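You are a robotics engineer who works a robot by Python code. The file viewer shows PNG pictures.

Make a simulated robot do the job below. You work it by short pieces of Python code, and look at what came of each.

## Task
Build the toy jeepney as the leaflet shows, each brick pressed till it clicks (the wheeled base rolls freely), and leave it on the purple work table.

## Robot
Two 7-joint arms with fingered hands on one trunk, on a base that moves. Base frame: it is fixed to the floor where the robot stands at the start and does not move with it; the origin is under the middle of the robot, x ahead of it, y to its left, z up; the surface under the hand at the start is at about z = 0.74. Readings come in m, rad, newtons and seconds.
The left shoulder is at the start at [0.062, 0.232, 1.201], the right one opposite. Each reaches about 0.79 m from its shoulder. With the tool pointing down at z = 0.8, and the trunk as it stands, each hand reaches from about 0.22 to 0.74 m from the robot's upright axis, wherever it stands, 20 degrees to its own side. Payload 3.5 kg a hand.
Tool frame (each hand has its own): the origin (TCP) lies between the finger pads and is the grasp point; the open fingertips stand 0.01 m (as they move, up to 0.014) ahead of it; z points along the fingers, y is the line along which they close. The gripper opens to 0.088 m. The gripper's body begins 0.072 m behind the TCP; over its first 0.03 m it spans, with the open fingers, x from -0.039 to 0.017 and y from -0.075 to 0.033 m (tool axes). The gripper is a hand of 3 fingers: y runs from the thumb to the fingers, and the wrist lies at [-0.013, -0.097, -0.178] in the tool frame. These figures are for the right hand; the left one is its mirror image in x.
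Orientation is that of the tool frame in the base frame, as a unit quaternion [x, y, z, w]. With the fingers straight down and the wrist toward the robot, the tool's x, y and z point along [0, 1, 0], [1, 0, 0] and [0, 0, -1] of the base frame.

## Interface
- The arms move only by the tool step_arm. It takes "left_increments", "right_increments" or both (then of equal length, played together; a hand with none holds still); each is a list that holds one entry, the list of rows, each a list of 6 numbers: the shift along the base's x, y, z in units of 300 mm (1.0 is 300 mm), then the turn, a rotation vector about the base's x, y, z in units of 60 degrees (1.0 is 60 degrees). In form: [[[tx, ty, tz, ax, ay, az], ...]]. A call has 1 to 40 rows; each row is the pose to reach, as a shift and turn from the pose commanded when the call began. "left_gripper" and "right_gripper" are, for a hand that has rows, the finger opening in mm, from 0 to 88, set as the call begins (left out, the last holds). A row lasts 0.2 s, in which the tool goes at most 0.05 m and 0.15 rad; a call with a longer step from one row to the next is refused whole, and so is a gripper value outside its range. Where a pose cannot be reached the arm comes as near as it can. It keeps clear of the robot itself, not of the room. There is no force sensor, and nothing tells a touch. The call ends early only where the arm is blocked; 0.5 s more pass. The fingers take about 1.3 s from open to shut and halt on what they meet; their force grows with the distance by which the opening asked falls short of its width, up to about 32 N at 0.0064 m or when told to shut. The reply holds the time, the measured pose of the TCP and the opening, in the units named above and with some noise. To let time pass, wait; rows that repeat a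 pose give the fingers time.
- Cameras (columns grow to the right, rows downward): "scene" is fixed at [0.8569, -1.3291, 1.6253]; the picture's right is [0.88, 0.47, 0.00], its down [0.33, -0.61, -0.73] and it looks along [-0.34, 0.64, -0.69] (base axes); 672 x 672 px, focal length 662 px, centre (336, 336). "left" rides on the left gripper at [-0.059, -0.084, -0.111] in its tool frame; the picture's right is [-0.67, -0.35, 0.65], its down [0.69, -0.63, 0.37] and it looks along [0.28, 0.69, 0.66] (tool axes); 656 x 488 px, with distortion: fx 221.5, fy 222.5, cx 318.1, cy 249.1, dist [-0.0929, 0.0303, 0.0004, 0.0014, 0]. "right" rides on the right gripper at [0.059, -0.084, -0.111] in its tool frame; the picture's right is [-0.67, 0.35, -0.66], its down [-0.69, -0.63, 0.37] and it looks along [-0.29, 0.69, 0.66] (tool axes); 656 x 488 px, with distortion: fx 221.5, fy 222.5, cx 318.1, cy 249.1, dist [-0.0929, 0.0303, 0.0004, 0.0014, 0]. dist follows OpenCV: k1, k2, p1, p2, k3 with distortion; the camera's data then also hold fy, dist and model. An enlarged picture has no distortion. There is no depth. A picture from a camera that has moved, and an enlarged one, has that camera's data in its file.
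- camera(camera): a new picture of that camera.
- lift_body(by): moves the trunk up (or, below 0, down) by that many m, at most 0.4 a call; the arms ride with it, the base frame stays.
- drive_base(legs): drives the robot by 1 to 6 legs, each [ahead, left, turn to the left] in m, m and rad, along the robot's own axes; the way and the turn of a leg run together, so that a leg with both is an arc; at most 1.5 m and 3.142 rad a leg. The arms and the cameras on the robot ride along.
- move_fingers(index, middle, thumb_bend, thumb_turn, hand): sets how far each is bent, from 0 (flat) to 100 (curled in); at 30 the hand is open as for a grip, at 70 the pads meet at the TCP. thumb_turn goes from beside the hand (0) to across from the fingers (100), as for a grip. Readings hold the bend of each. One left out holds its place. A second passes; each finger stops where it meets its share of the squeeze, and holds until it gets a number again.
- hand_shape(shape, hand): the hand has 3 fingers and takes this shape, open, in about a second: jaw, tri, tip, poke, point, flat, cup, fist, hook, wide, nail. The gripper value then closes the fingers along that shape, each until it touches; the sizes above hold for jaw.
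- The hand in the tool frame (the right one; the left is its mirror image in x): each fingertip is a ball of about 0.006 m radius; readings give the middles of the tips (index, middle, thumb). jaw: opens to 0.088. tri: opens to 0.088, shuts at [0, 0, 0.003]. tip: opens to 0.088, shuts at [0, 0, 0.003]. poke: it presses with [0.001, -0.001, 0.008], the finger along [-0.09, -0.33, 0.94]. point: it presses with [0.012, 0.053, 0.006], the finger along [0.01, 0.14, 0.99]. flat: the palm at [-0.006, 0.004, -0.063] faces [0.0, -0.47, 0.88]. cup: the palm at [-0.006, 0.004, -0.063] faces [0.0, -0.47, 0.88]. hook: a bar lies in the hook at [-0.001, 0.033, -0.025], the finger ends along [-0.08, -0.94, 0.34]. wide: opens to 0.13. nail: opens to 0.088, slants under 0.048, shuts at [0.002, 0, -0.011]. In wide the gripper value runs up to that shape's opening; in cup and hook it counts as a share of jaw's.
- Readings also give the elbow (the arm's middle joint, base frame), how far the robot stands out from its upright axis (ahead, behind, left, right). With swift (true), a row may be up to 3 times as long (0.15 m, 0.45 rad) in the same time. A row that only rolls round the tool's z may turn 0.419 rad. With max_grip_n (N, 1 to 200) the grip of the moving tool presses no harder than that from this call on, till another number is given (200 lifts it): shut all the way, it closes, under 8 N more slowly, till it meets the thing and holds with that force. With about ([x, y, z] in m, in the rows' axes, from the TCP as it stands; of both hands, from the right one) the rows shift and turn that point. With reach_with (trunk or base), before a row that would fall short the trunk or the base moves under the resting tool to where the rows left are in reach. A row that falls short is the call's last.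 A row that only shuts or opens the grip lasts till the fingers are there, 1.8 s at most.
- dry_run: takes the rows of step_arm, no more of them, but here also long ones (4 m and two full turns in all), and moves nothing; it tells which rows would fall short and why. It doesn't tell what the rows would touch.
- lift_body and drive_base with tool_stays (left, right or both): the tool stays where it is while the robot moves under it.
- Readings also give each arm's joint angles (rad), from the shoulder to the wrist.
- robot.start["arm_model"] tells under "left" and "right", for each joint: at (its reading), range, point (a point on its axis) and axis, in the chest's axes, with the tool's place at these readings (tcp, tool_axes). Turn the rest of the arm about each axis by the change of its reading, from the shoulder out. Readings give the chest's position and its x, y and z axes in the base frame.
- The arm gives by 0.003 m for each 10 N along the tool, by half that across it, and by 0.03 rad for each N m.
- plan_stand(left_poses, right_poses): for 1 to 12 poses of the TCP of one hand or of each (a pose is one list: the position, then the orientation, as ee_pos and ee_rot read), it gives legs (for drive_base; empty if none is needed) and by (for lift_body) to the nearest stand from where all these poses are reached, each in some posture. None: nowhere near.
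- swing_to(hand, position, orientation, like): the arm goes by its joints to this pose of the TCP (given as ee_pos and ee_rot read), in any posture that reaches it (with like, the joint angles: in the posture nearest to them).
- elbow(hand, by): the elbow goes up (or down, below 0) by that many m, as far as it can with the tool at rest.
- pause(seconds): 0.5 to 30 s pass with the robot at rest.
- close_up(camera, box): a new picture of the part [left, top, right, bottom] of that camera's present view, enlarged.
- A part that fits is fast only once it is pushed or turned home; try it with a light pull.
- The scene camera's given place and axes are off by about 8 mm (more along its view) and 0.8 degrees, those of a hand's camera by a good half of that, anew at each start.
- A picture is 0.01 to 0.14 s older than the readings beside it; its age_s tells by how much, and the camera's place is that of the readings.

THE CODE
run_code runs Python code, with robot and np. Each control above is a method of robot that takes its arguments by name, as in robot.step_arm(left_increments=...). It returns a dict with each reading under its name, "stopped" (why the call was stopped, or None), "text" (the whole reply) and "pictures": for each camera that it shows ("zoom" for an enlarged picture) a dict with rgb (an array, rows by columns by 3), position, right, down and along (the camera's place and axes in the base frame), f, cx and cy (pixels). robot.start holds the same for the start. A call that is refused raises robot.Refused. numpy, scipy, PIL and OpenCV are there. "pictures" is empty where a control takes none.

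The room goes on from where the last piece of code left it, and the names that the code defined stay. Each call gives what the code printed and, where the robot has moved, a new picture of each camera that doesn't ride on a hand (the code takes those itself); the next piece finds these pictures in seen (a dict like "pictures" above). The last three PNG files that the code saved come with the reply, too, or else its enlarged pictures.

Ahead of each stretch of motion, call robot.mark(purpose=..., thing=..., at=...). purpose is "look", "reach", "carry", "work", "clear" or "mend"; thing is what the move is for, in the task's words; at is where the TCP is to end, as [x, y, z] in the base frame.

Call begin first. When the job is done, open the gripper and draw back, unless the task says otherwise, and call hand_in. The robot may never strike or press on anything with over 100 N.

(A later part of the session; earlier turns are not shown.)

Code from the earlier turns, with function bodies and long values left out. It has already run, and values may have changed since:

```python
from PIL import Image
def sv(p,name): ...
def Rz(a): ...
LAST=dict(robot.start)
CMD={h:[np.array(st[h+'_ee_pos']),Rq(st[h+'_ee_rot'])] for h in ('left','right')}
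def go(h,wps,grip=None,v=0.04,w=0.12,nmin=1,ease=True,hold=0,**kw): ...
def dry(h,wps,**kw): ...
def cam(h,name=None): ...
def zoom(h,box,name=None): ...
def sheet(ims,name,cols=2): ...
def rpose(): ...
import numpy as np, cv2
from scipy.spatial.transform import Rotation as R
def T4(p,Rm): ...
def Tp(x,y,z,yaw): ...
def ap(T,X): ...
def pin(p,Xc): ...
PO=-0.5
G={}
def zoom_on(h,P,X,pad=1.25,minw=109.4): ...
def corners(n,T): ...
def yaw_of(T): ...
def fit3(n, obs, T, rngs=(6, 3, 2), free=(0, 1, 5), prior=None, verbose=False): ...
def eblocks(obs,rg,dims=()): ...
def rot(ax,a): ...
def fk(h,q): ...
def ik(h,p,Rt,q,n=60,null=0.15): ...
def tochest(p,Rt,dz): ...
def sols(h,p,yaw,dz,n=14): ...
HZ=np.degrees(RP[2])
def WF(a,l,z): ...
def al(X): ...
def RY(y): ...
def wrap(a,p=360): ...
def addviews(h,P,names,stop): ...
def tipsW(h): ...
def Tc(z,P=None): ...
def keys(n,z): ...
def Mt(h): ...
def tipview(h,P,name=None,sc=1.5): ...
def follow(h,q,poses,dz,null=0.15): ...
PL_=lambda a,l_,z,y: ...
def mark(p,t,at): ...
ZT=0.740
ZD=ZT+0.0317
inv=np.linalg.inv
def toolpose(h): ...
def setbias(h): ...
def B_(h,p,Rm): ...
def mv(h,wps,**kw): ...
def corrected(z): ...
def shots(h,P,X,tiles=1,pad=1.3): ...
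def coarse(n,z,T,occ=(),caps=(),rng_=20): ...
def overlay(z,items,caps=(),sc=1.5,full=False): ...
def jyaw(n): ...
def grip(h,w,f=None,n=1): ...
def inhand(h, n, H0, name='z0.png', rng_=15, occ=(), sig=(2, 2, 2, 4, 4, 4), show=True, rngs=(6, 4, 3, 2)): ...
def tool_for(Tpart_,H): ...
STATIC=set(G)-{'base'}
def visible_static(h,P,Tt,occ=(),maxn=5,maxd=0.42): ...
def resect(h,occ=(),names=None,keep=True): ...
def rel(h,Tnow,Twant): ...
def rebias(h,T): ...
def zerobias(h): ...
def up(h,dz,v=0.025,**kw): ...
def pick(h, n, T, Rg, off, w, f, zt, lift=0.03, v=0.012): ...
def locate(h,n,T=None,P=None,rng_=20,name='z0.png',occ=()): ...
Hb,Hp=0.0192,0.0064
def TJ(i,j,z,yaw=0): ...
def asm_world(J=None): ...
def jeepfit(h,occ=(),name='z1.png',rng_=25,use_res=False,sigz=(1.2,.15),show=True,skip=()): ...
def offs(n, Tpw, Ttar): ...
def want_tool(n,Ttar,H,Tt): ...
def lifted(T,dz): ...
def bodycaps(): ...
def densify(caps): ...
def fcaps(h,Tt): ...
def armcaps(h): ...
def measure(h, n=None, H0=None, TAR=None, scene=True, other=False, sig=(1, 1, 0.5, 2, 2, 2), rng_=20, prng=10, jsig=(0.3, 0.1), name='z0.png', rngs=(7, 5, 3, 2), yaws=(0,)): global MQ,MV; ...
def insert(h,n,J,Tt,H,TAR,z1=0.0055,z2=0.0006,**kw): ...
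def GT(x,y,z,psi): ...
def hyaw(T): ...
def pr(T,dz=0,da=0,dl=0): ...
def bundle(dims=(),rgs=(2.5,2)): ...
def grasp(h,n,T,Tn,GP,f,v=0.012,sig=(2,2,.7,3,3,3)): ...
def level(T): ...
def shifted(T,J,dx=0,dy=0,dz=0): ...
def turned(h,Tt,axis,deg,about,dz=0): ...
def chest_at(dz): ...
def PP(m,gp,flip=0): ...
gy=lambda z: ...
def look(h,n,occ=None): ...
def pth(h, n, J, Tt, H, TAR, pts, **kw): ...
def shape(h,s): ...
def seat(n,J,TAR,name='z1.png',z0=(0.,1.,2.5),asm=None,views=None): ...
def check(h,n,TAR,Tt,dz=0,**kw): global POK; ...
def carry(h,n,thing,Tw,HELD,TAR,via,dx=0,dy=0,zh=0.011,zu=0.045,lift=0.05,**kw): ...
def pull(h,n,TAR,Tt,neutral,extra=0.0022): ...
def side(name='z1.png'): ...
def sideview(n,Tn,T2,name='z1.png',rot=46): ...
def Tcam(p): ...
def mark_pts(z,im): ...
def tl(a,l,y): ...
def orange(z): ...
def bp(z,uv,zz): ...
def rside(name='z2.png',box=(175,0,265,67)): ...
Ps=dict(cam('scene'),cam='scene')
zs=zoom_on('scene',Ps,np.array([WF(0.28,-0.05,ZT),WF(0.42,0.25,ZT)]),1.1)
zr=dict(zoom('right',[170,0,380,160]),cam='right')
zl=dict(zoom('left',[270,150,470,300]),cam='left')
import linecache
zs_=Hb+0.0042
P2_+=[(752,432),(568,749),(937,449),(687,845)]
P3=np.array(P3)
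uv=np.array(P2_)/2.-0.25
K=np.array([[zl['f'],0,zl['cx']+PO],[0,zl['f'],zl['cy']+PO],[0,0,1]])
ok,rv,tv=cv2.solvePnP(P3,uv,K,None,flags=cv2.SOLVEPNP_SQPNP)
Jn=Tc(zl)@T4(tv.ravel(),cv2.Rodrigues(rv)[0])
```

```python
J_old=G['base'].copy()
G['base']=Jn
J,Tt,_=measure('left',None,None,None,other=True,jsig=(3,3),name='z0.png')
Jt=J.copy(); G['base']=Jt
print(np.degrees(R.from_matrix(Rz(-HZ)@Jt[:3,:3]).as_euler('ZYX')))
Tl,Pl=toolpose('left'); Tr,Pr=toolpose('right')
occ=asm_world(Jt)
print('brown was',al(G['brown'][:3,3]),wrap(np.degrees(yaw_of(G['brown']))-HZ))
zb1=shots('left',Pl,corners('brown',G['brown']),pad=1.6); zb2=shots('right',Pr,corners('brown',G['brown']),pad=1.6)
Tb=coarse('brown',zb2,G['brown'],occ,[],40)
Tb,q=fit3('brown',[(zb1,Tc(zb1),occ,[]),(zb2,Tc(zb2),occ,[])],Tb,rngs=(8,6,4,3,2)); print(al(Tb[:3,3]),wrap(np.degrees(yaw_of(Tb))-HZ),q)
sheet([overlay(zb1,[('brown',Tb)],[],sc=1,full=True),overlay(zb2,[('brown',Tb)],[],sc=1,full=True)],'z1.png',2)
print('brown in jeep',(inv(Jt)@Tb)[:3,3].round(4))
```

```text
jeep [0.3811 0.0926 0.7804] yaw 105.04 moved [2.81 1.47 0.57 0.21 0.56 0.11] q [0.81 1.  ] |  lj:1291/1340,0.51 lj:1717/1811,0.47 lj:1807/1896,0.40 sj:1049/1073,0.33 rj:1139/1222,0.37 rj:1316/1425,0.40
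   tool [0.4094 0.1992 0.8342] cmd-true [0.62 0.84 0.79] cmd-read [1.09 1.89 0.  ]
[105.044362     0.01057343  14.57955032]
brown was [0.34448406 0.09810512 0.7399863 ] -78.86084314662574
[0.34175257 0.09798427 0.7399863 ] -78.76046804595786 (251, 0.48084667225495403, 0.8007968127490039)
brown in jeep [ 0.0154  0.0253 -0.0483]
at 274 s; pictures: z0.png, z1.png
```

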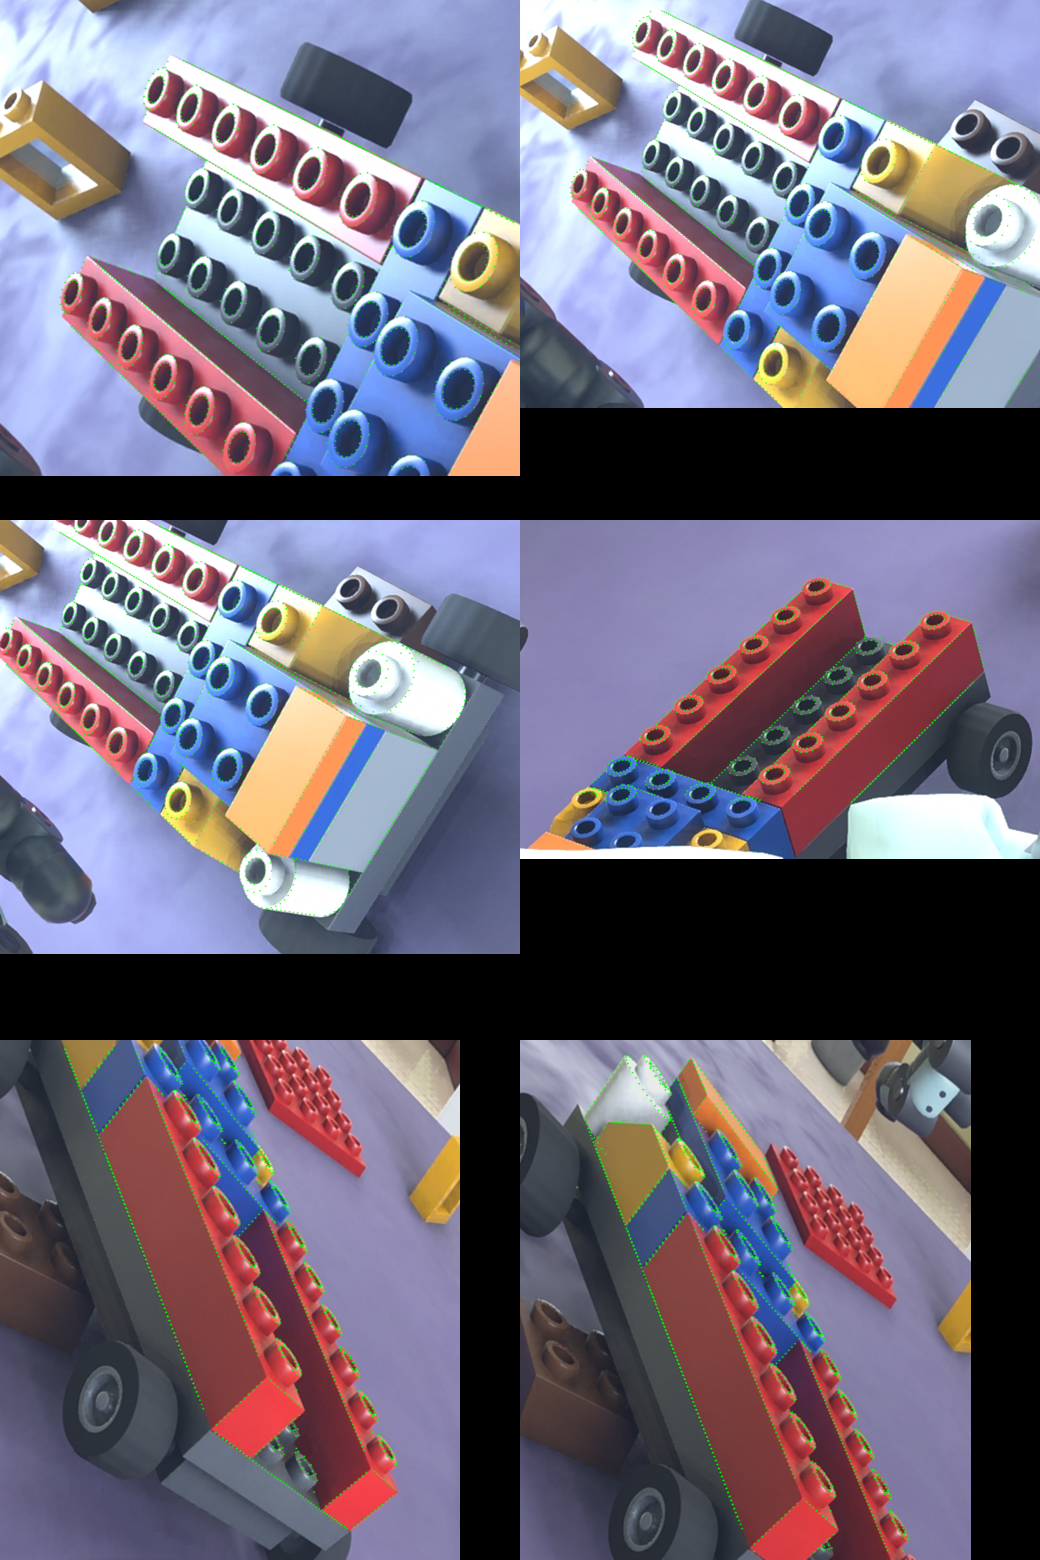

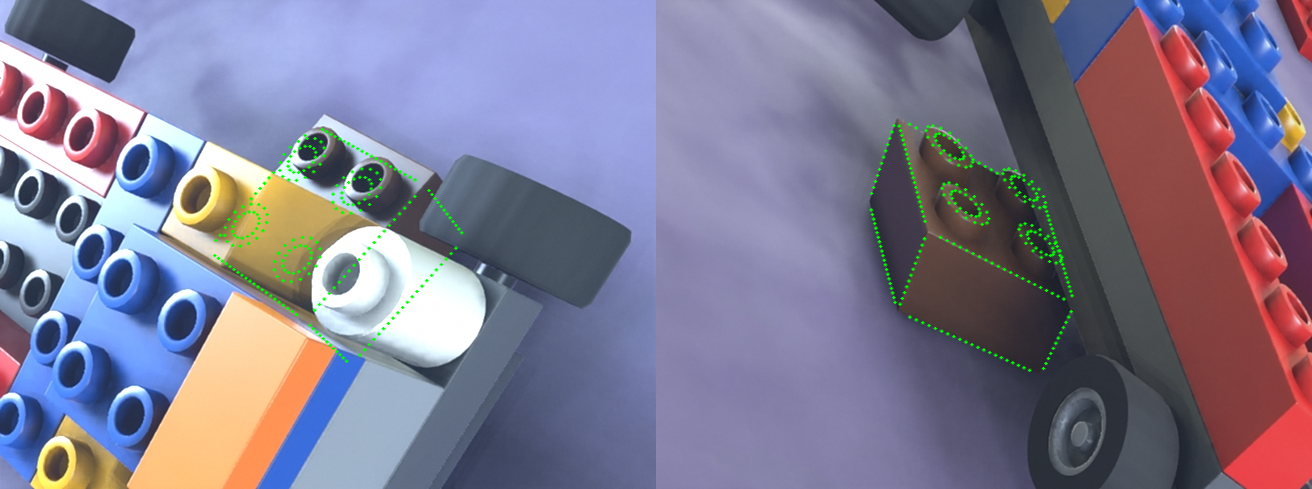

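```python
def ee(T): return list(map(float,np.r_[T[:3,3],R.from_matrix(T[:3,:3]).as_quat()]))
Jp=Tp(*WF(0.44,0.06,ZD),np.radians(HZ+90))
GPw=lambda psi:GT(0,0,0.0375,psi)
Lp=[];Rp=[]
for m in ('win1','win2','win3'):
    c=[G[m]@GPw(s) for s in (90,-90)]; c=min(c,key=lambda T:abs(hyaw(T))); Lp.append(c); print(m,hyaw(c))
for i,j in ((0.5,0),(3.5,0),(3.5,3)): Lp.append(Jp@TJ(i,j,Hb)@GPw(-90))
Rp=[G['win4']@GPw(-90),Jp@TJ(0.5,3,Hb)@GPw(-90),G['shield']@GPw(-90),Jp@TJ(6,1.5,Hb,90)@GPw(-90)]
print([round(hyaw(T)) for T in Lp+Rp])
print(robot.plan_stand(left_poses=[ee(T) for T in Lp],right_poses=[ee(T) for T in Rp])['text'])
```

```text
win1 1.4105742572181441
win2 30.820033637158417
win3 -45.29799907908102
[1, 31, -45, 0, 0, 0, 55, 0, 50, 90]
legs: [[0.075, 0.075, 0.0], [0.0, 0.0, -0.262]]
by: -0.1
at 274 s; pictures: scene
```

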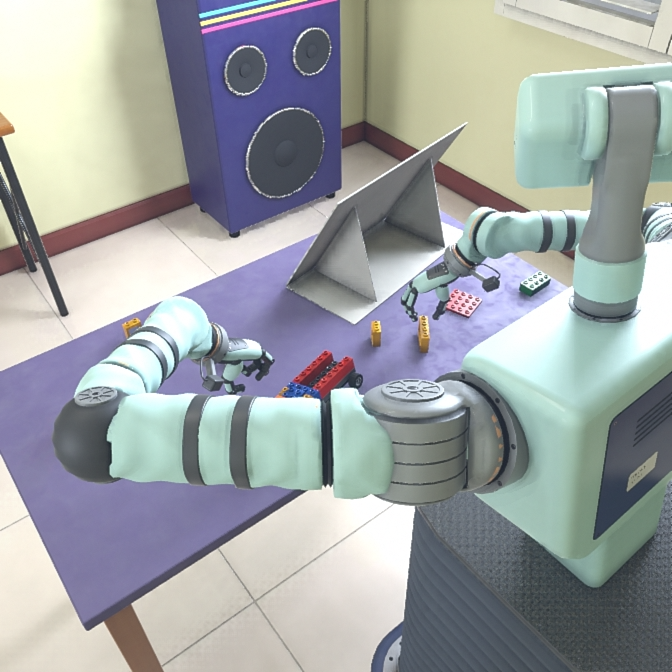

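```python
qL=np.array(LAST['left_joint angles']); qR=np.array(LAST['right_joint angles'])
for dz in (0,-0.06,-0.09,-0.13,-0.17):
    seq=[Lp[3],Lp[2],Lp[4],Lp[0],Lp[5],Lp[1],Lp[5]]
    o=follow('left',qL,[pr(T) for T in seq],dz)
    print(dz,'L',[(round(e*1e3,1),round(mg,2)) for q,e,mg,el in o],'elbow min z',min(el[2] for *_,el in o).round(2))
    o=follow('right',qR,[pr(T) for T in [Rp[2],Rp[3],Rp[0],Rp[1]]],dz)
    print('    R',[(round(e*1e3,1),round(mg,2)) for q,e,mg,el in o],[el.round(2) for *_,el in o][1::2])
print(rpose())
```

```text
0 L [(np.float64(0.0), np.float64(0.88)), (np.float64(14.3), np.float64(0.01)), (np.float64(1038.0), np.float64(0.0)), (np.float64(1421.1), np.float64(0.0)), (np.float64(1549.7), np.float64(0.0)), (np.float64(1327.1), np.float64(0.0)), (np.float64(1305.5), np.float64(0.0))] elbow min z 1.01
    R [(np.float64(0.0), np.float64(0.52)), (np.float64(0.0), np.float64(0.74)), (np.float64(0.0), np.float64(0.79)), (np.float64(0.0), np.float64(0.66))] [array([ 0.28, -0.24,  1.  ]), array([ 0.24, -0.29,  0.94])]
-0.06 L [(np.float64(0.0), np.float64(0.7)), (np.float64(0.0), np.float64(0.44)), (np.float64(0.0), np.float64(0.59)), (np.float64(48.0), np.float64(0.4)), (np.float64(0.0), np.float64(0.41)), (np.float64(48.0), np.float64(0.0)), (np.float64(3.8), np.float64(0.41))] elbow min z 1.0
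    R [(np.float64(0.0), np.float64(0.31)), (np.float64(0.0), np.float64(0.84)), (np.float64(0.0), np.float64(0.57)), (np.float64(0.0), np.float64(0.5))] [array([ 0.32, -0.26,  0.95]), array([ 0.31, -0.3 ,  0.96])]
-0.09 L [(np.float64(0.0), np.float64(0.64)), (np.float64(0.0), np.float64(0.44)), (np.float64(0.0), np.float64(0.52)), (np.float64(22.1), np.float64(0.0)), (np.float64(1148.6), np.float64(0.0)), (np.float64(1446.2), np.float64(0.0)), (np.float64(1458.8), np.float64(0.0))] elbow min z 0.8
    R [(np.float64(0.0), np.float64(0.23)), (np.float64(0.0), np.float64(0.88)), (np.float64(0.0), np.float64(0.49)), (np.float64(0.0), np.float64(0.44))] [array([ 0.33, -0.26,  0.93]), array([ 0.34, -0.3 ,  0.98])]
-0.13 L [(np.float64(0.0), np.float64(0.57)), (np.float64(0.0), np.float64(0.43)), (np.float64(0.0), np.float64(0.46)), (np.float64(0.0), np.float64(0.42)), (np.float64(0.0), np.float64(0.29)), (np.float64(8.0), np.float64(0.07)), (np.float64(1195.4), np.float64(0.0))] elbow min z 0.96
    R [(np.float64(0.0), np.float64(0.14)), (np.float64(0.0), np.float64(0.9)), (np.float64(0.0), np.float64(0.39)), (np.float64(0.0), np.float64(0.38))] [array([ 0.36, -0.27,  0.91]), array([ 0.36, -0.3 ,  1.  ])]
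-0.17 L [(np.float64(0.0), np.float64(0.54)), (np.float64(0.0), np.float64(0.42)), (np.float64(0.0), np.float64(0.43)), (np.float64(0.0), np.float64(0.7)), (np.float64(0.0), np.float64(0.27)), (np.float64(0.0), np.float64(0.5)), (np.float64(0.0), np.float64(0.27))] elbow min z 0.93
    R [(np.float64(0.0), np.float64(0.08)), (np.float64(0.0), np.float64(0.84)), (np.float64(0.0), np.float64(0.33)), (np.float64(0.0), np.float64(0.35))] [array([ 0.38, -0.26,  0.89]), array([ 0.36, -0.3 ,  1.01])]
[ 0.9019 -0.7722  2.74  ]
at 274 s; pictures: none, as the robot has not moved
```

```python
GPj=GT(0.019,0,0.0095,-90); Tg=Jt@GPj
Th=Jt@Tp(0,0,0.055,0)@GPj; Tpl=Jp@GPj
p0,R0=CMD['left']
wps=[(p0+[0,0,0.02]+(Th[:3,3]-p0)*0.3,R.from_rotvec(R.from_matrix(Th[:3,:3]@R0.T).as_rotvec()*0.3).as_matrix()@R0),B_('left',*pr(Th))]
t=dry('left',wps+[pr(Tg),pr(Tpl,0.04),pr(Tpl)]); print(t,al(Th[:3,3])); assert 'every' in t
mark('mend','toy jeepney',Tg[:3,3])
go('left',wps,v=0.03,w=0.13,grip=60)
shape('left','jaw')
G['base']=Jt
J,Tt,_=measure('left',None,None,None,other=True,jsig=(1,1),name='z0.png'); Jt=J.copy(); G['base']=Jt
print(LAST['left_joint angles'])
```

```text
every row is in reach [0.39186648 0.11516386 0.84279165]
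left at [ 0.4215 -0.6872  0.8421] err mm [3.9 0.2 1.3] deg [ 0.06 -0.09 -0.05] grip 0.0592
jaw 0.0762 [[-0.0052, 0.0502, 0.0016], [0.0094, 0.043, 0.0032], [-0.001, -0.0493, 0.0016]] [31.0, 36.0, 36.0, 98.0]
jeep [0.381  0.0943 0.781 ] yaw 105.11 moved [-0.14  1.72  0.65  0.1   0.08  0.07] q [0.83 1.  ] |  lj:1170/1216,0.37 lj:1420/1563,0.39 lj:900/1036,0.39 rj:1117/1206,0.37 rj:1324/1422,0.40
   tool [0.3917 0.1147 0.8411] cmd-true [ 2.71  0.93 -0.32] cmd-read [ 3.56  1.61 -1.31]
[1.829, 0.902, -1.833, 2.012, 1.531, -1.349, 2.285]
at 280 s; pictures: scene, z0.png
```

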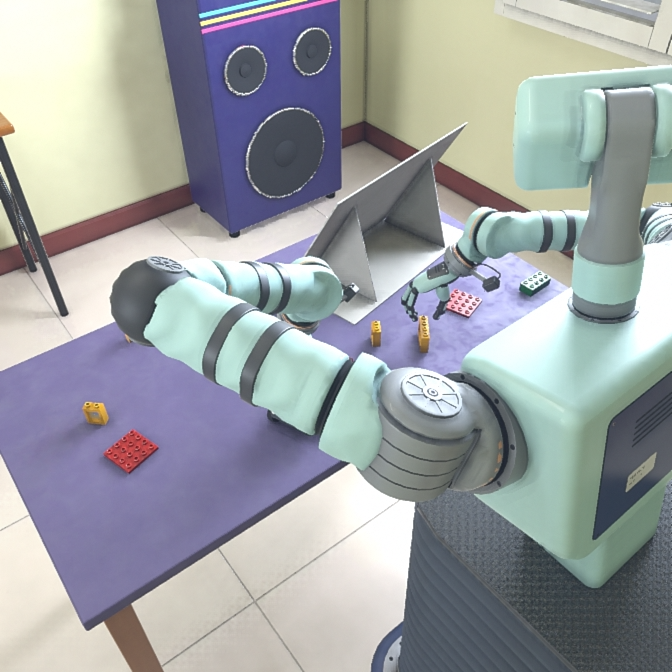

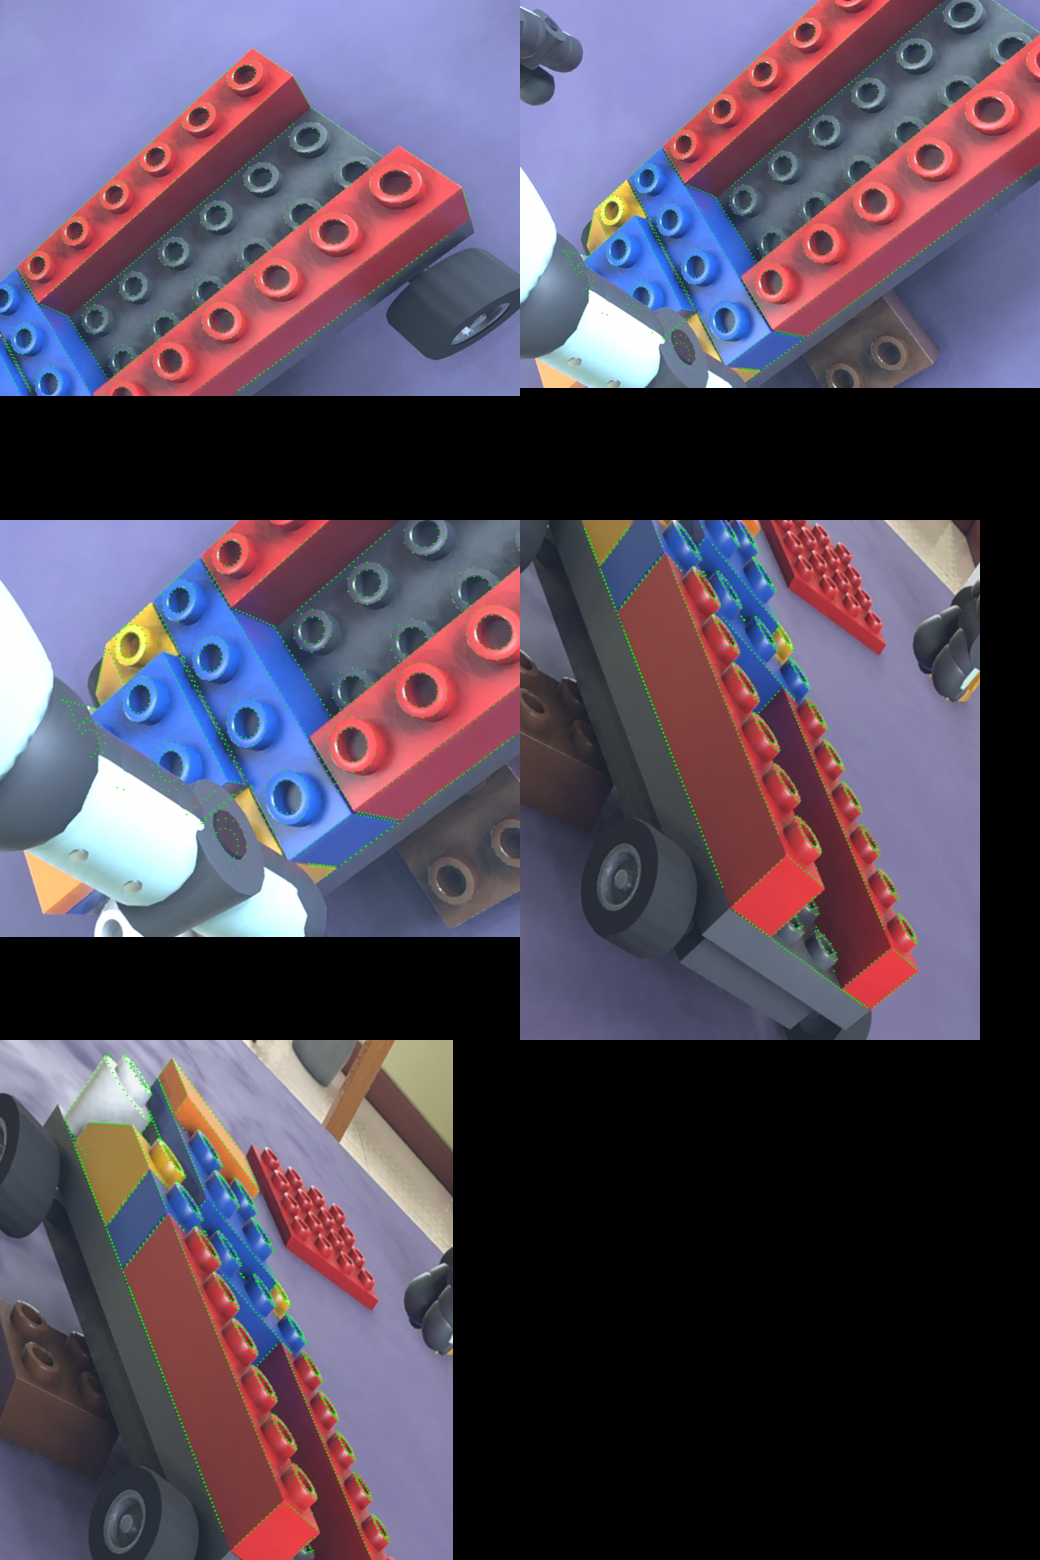

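```python
Tg=Jt@GPj
go('left',[rel('left',Tt,Tg)],v=0.014,grip=80)
grip('left',0,12)
G['base']=Jt
J,Tt,_=measure('left',None,None,None,other=True,jsig=(1,1),name='z0.png'); Jt=J.copy(); G['base']=Jt
HJ=inv(Tt)@Jt; print('tips in jeep',(ap(inv(HJ),np.array(LAST['left_fingertips']))*1e3).round(1))
pl=cam('left','z1.png')
```

```text
left at [ 0.4323 -0.692   0.7927] err mm [ 1.9 -0.7  2.8] deg [ 0.18 -0.06  0.06] grip 0.0775
grip 0.0587 tips [[-0.0053, 0.0361, 0.003], [0.0089, 0.0377, 0.0026], [0.0003, -0.0351, 0.0033]] bend [43.0, 42.0, 44.0, 99.0] t 282.8
jeep [0.3826 0.095  0.7809] yaw 104.17 moved [ 1.66  0.64 -0.09  0.15 -0.58 -0.95] q [0.77 1.  ] |  lj:1131/1218,0.32 lj:1054/1212,0.30 lj:581/722,0.39 rj:1096/1213,0.37 rj:1025/1182,0.40
   tool [0.3787 0.1139 0.7911] cmd-true [ 2.41  0.26 -1.17] cmd-read [ 2.27  0.3  -2.98]
tips in jeep [[ 14.8 -34.5   6.7]
 [ 29.1 -35.8   7. ]
 [ 19.   36.8   7.1]]
at 283 s; pictures: scene, z0.png, z1.png
```

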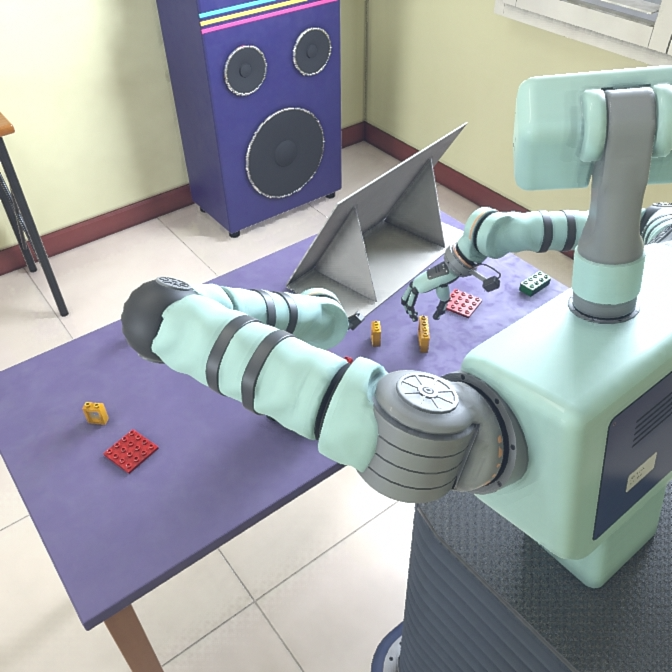

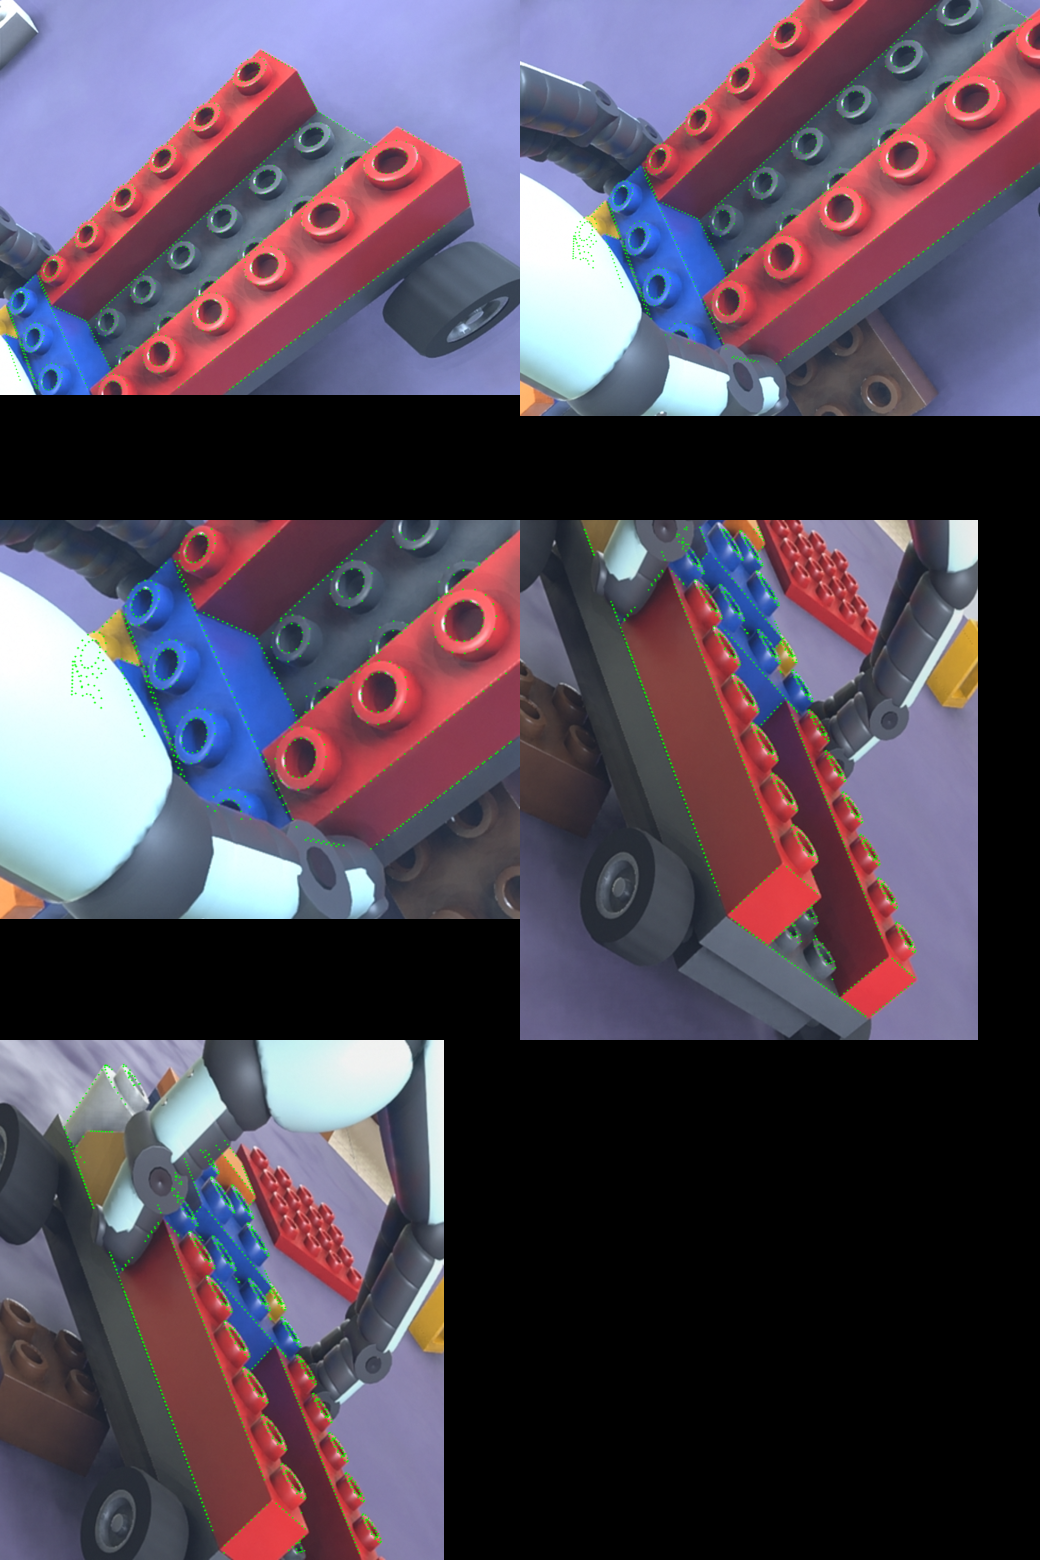

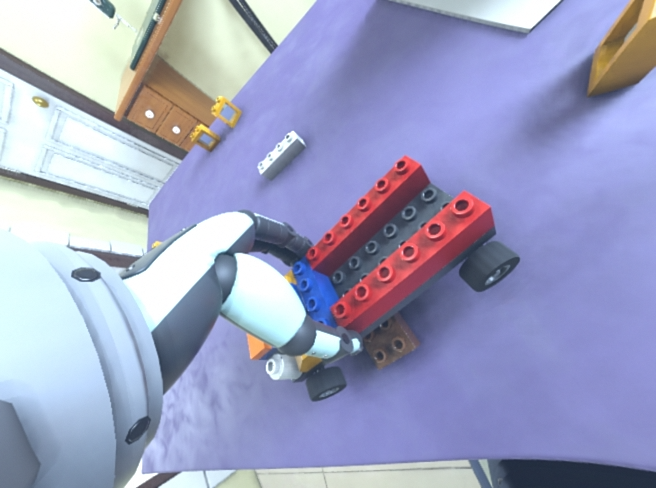

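```python
Tpl=Jp@inv(HJ)
mid=Jt.copy(); mid[:3,3]=WF(0.425,0.075,0.796); mid[:3,:3]=R.from_rotvec(R.from_matrix(Jp[:3,:3]@Jt[:3,:3].T).as_rotvec()*0.5).as_matrix()@Jt[:3,:3]
wps=[rel('left',Tt,lifted(Tt,0.016)),rel('left',Tt,mid@inv(HJ)),rel('left',Tt,lifted(Tpl,0.007))]
mark('mend','toy jeepney',Tpl[:3,3])
go('left',wps,v=0.012,w=0.06)
G['base']=toolpose('left')[0]@HJ
J,Tt,_=measure('left',None,None,None,other=True,jsig=(3,3),name='z0.png')
print(np.degrees(R.from_matrix(Rz(-HZ)@J[:3,:3]).as_euler('ZYX')))
HJ=inv(Tt)@J; print('tips in jeep',(ap(inv(HJ),np.array(LAST['left_fingertips']))*1e3).round(1))
```

```text
left at [ 0.3914 -0.6356  0.7894] err mm [2.2 0.4 1.9] deg [ 0.13 -0.13 -0.01] grip 0.0586
jeep [0.4417 0.0603 0.7764] yaw 89.99 moved [ 1.5   2.08 -1.99  2.93  0.07  0.32] q [0.74 1.  ] |  lj:1093/1219,0.41 lj:995/1188,0.37 lj:543/682,0.43 rj:889/1447,0.66 rj:571/1079,0.64
   tool [0.4398 0.0795 0.7881] cmd-true [ 0.9   0.14 -0.51] cmd-read [ 1.85  1.24 -1.86]
[89.98902752 -3.04997687  0.26675707]
tips in jeep [[ 14.7 -34.1   7.6]
 [ 28.4 -33.4   7.4]
 [ 18.6  36.6   7.5]]
at 285 s; pictures: scene, z0.png
```

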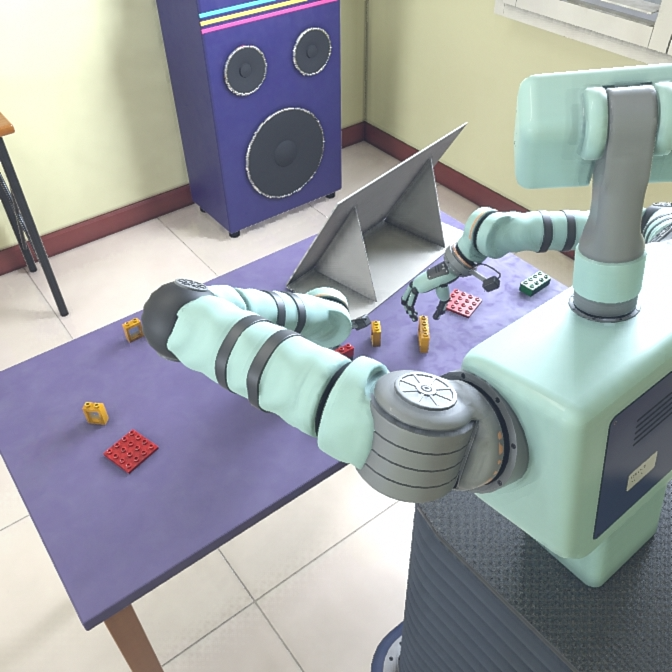

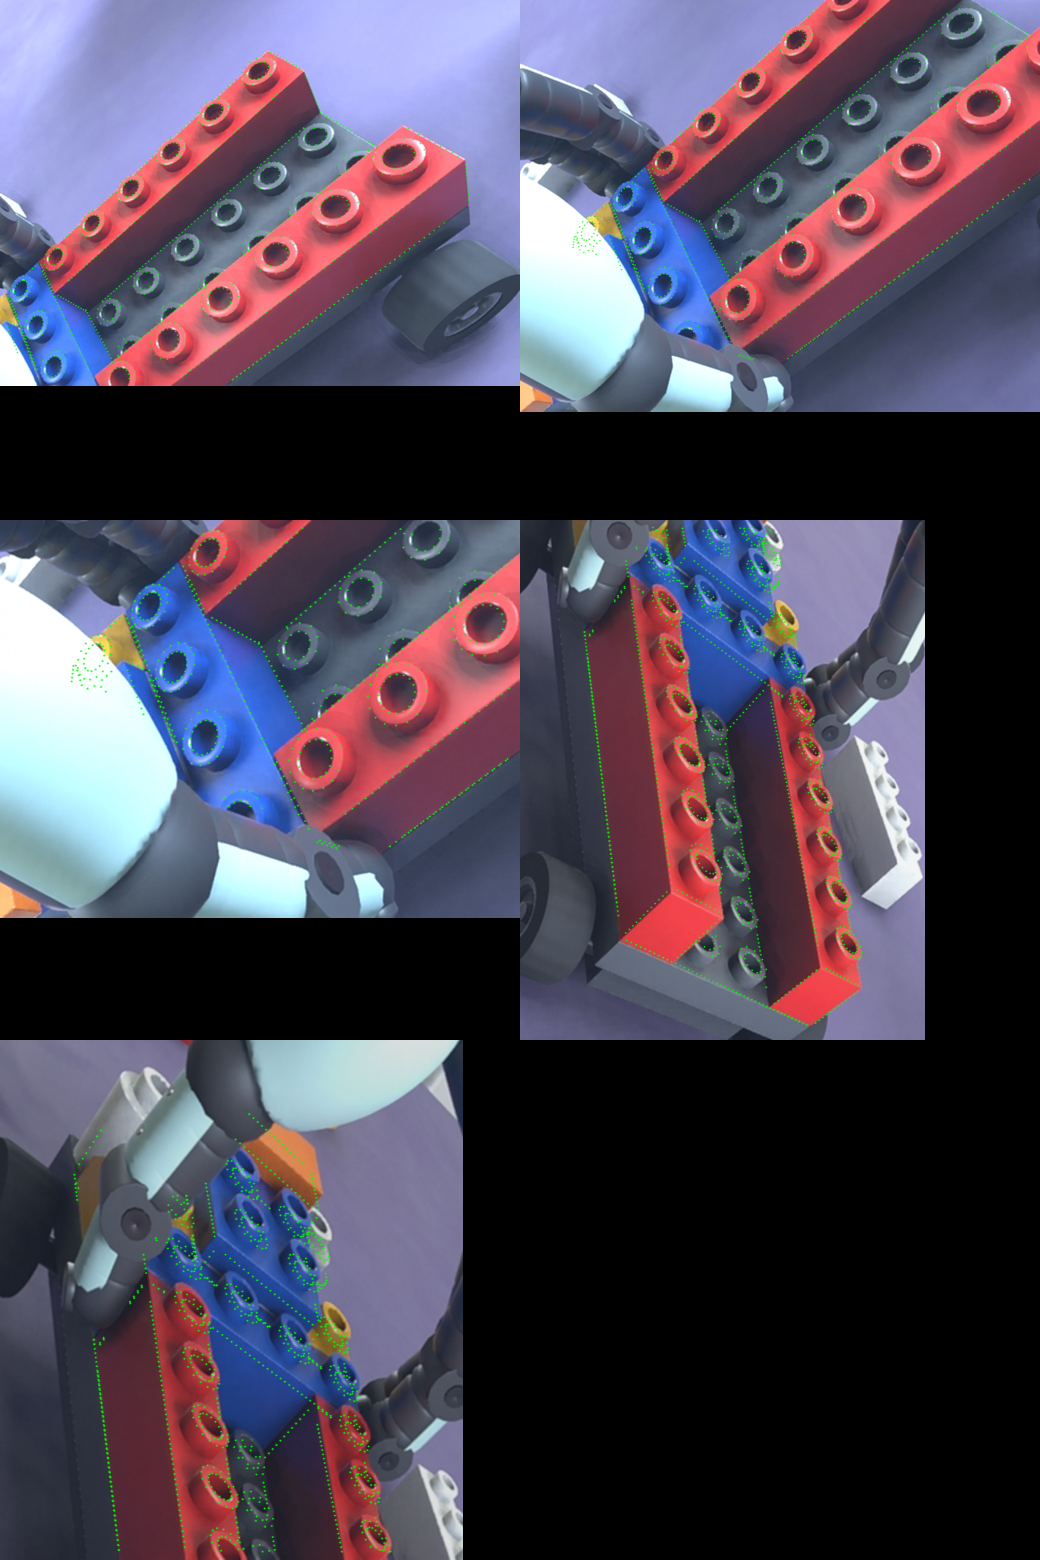

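```python
Jl=Tp(J[0,3],J[1,3],ZD-0.0003,yaw_of(J))
go('left',[rel('left',Tt,Jl@inv(HJ))],v=0.002,w=0.02,ease=False)
mark('clear','toy jeepney',CMD['left'][0]+[0,0,0.065])
grip('left',80)
up('left',0.065)
G['base']=Jl
J,Tt,_=measure('left',None,None,None,other=True,name='z0.png')
Tl,Pl=toolpose('left'); Tb,q=locate('left','brown',Tt,Pl,name='z1.png')
```

```text
left at [ 0.3921 -0.6368  0.7828] err mm [ 3.1 -0.2  1.4] deg [-0.39 -0.05 -0.08] grip 0.0586
grip 0.0802 tips [[-0.005, 0.0459, 0.0028], [0.0094, 0.0448, 0.0047], [-0.001, -0.0462, 0.0014]] bend [34.0, 33.0, 33.0, 97.0] t 287.7
left at [ 0.3896 -0.6374  0.8476] err mm [ 0.6 -0.8  1.2] deg [-0.37  0.1   0.02] grip 0.0805
jeep [0.4405 0.0602 0.7714] yaw 90.68 moved [-1.21 -0.06  0.01  0.02  0.1   0.7 ] q [0.8 1. ] |  lj:1216/1257,0.36 lj:1462/1676,0.39 lj:934/1136,0.38 rj:1409/1453,0.35 rj:1338/1402,0.33
   tool [0.4387 0.0812 0.8468] cmd-true [ 1.93 -0.94 -0.39] cmd-read [ 0.86 -0.53 -1.15]
brown at [0.341  0.0974 0.74  ] yaw -78.74 moved mm [-3.4 -0.7] 0.12 fit [127.     0.45   0.87]
at 289 s; pictures: scene, z0.png, z1.png
```

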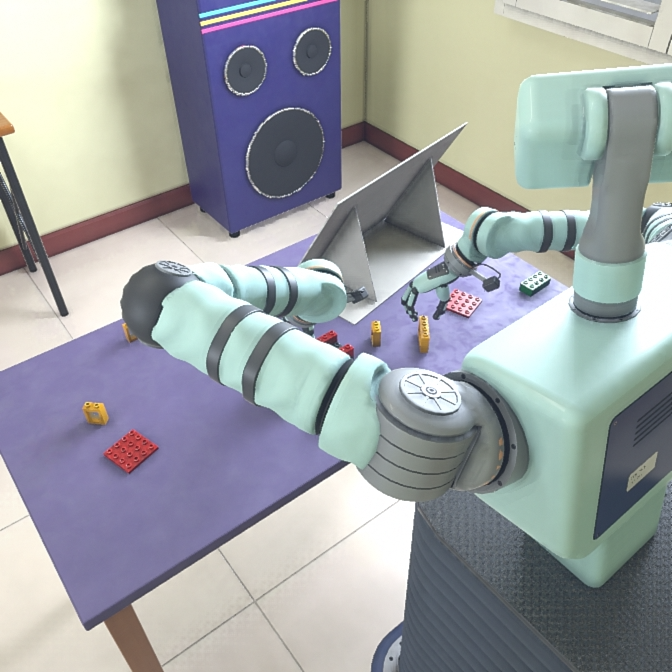

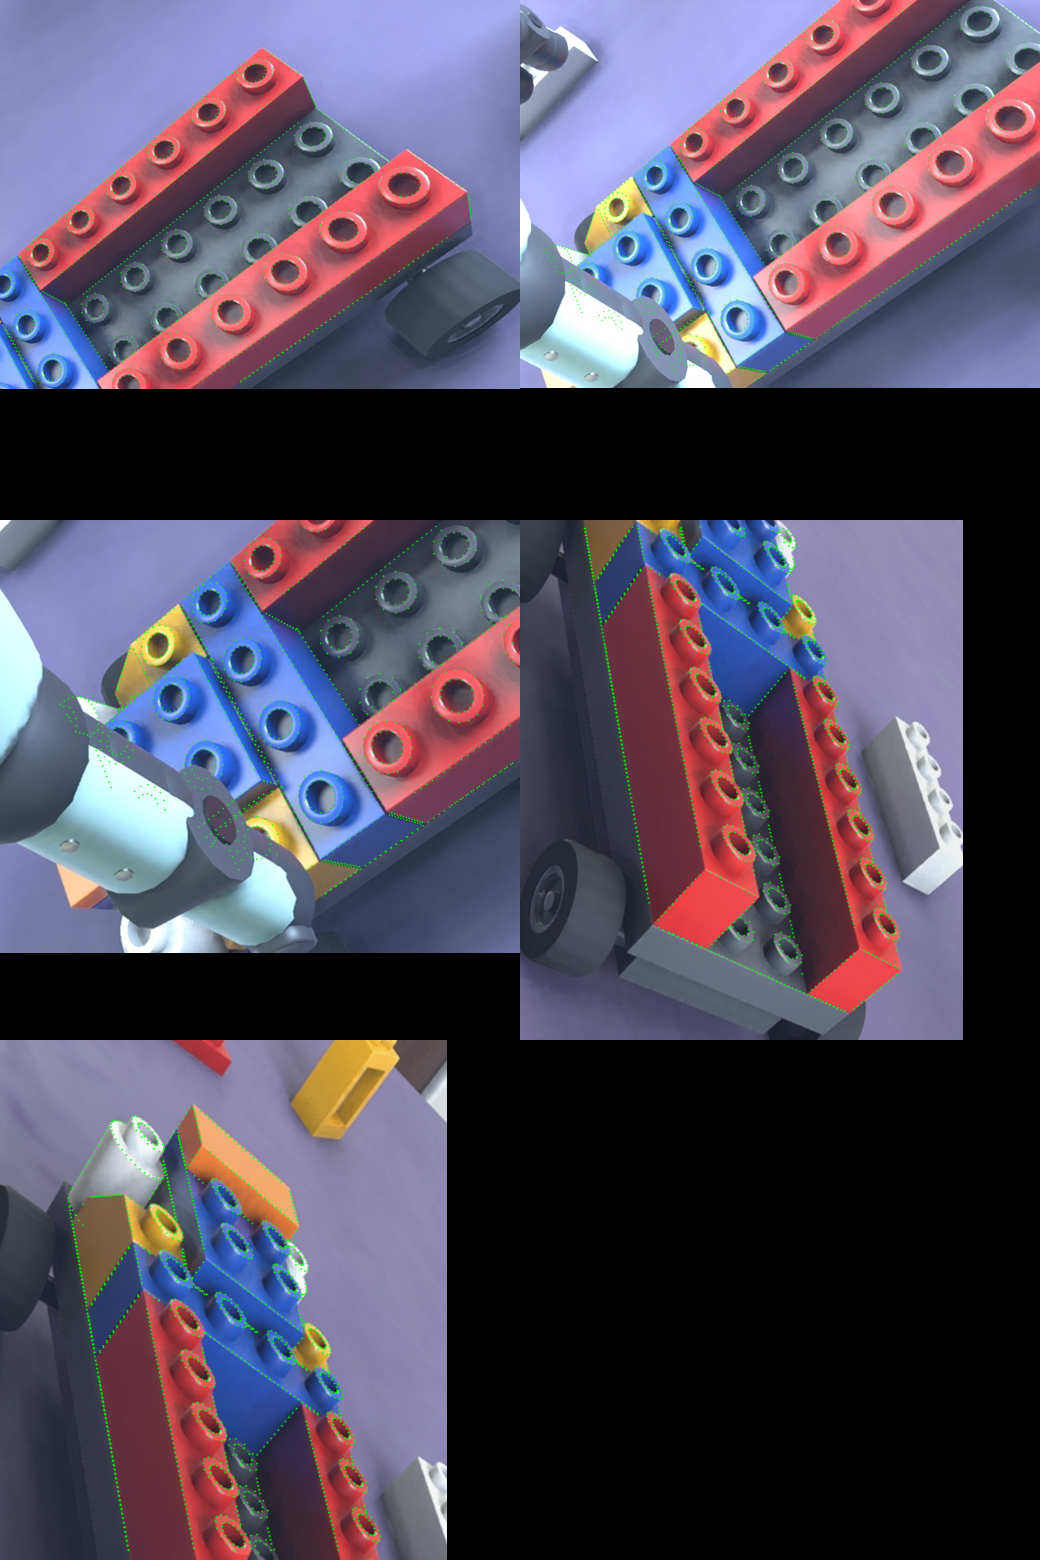

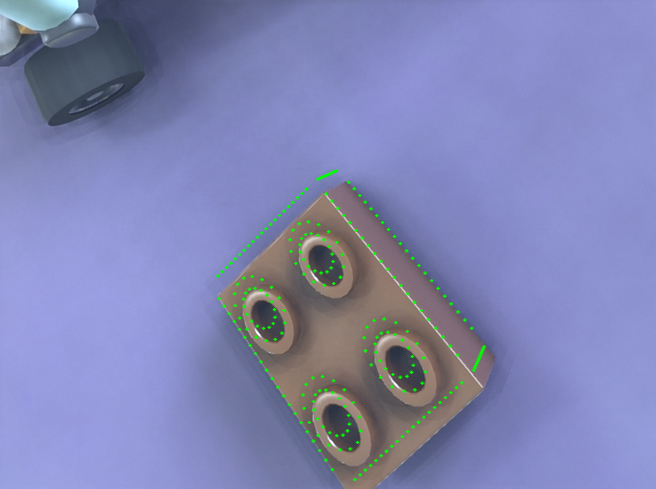

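```python
STATIC.discard('brown')
G['brown']=Tp(*WF(0.339,0.097,ZT),yaw_of(G['brown'])); Tb,q=locate('left','brown',Tt,Pl,name='z2.png',rng_=12); G['brown']=Tb
pe=WF(0.50,0.265,0.84)
mark('reach','window',(G['win3']@GPw(90))[:3,3])
mv('left',[(pe,RY(-60))],grip=28,v=0.035,w=0.13)
n='shield'; GP=GT(0,0,0.0372,-90)
T,Tn=look('right',n)
mark('reach','windshield',(Tn@GP)[:3,3])
G[n]=Tn; Tw=Tn@GP
go('right',[rel('right',T,Tw)],v=0.01)
T2,P2=resect('right',asm_world(),names=['shield','win4'],keep=False)
print('tips in part',(ap(inv(Tn)@T2,np.array(LAST['right_fingertips']))*1e3).round(1))
im=tipview('right',toolpose('right')[1],'z1.png')
```

```text
brown at [0.339 0.097 0.74 ] yaw -78.72 moved mm [-0.  0.] 0.14 fit [248.     0.4    0.94]
left at [ 0.2609 -0.7823  0.8382] err mm [1.8 0.1 0.2] deg [-0.01  0.11  0.01] grip 0.0283
   true [0.5005 0.2652 0.8373] miss mm [ 0.5  0.2 -2.7] [ 0.22  0.03 -0.07] elbow [0.21 0.46 1.13] q [ 1.5  1.2 -1.6  1.4  2.4 -0.8 -0.7]
shield at [ 0.3808 -0.1695  0.74  ] yaw 140.62 moved mm [1.2 0.7] 0.47 fit [264.     0.39   0.89]
resect ['shield', 'win4'] res [0.31, 0.21] sd [0.07 0.12 0.11 0.04 0.03 0.02]
   true [ 0.3795 -0.1709  0.8059] | cam-true [ 1.7  0.8 -1. ] | read-true [0.6 1.7 0. ] | cmd-true [ 2.8  1.7 -2.4] rot [ 0.01 -0.11 -0.02]
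shield at [ 0.3795 -0.1702  0.74  ] yaw 140.23 moved mm [-0.  0.] 0.09 fit [261.     0.3    0.99]
right at [ 0.5437 -0.432   0.7765] err mm [ 2.9 -1.   1.7] deg [-0.29  0.29 -0.04] grip 0.0247
resect ['shield', 'win4'] res [0.28, 0.27] sd [0.06 0.1  0.11 0.04 0.03 0.02]
   true [ 0.3785 -0.1691  0.7773] | cam-true [ 2.1  0.  -0.4] | read-true [ 0.7  0.4 -0.8] | cmd-true [ 3.8  0.6 -2.5] rot [-0.05 -0.09  0.02]
tips in part [[  7.1 -19.9  32.7]
 [ -8.5 -19.6  33.9]
 [  1.3  19.6  35.2]]
at 293 s; pictures: scene, z2.png, z0.png, z1.png
```

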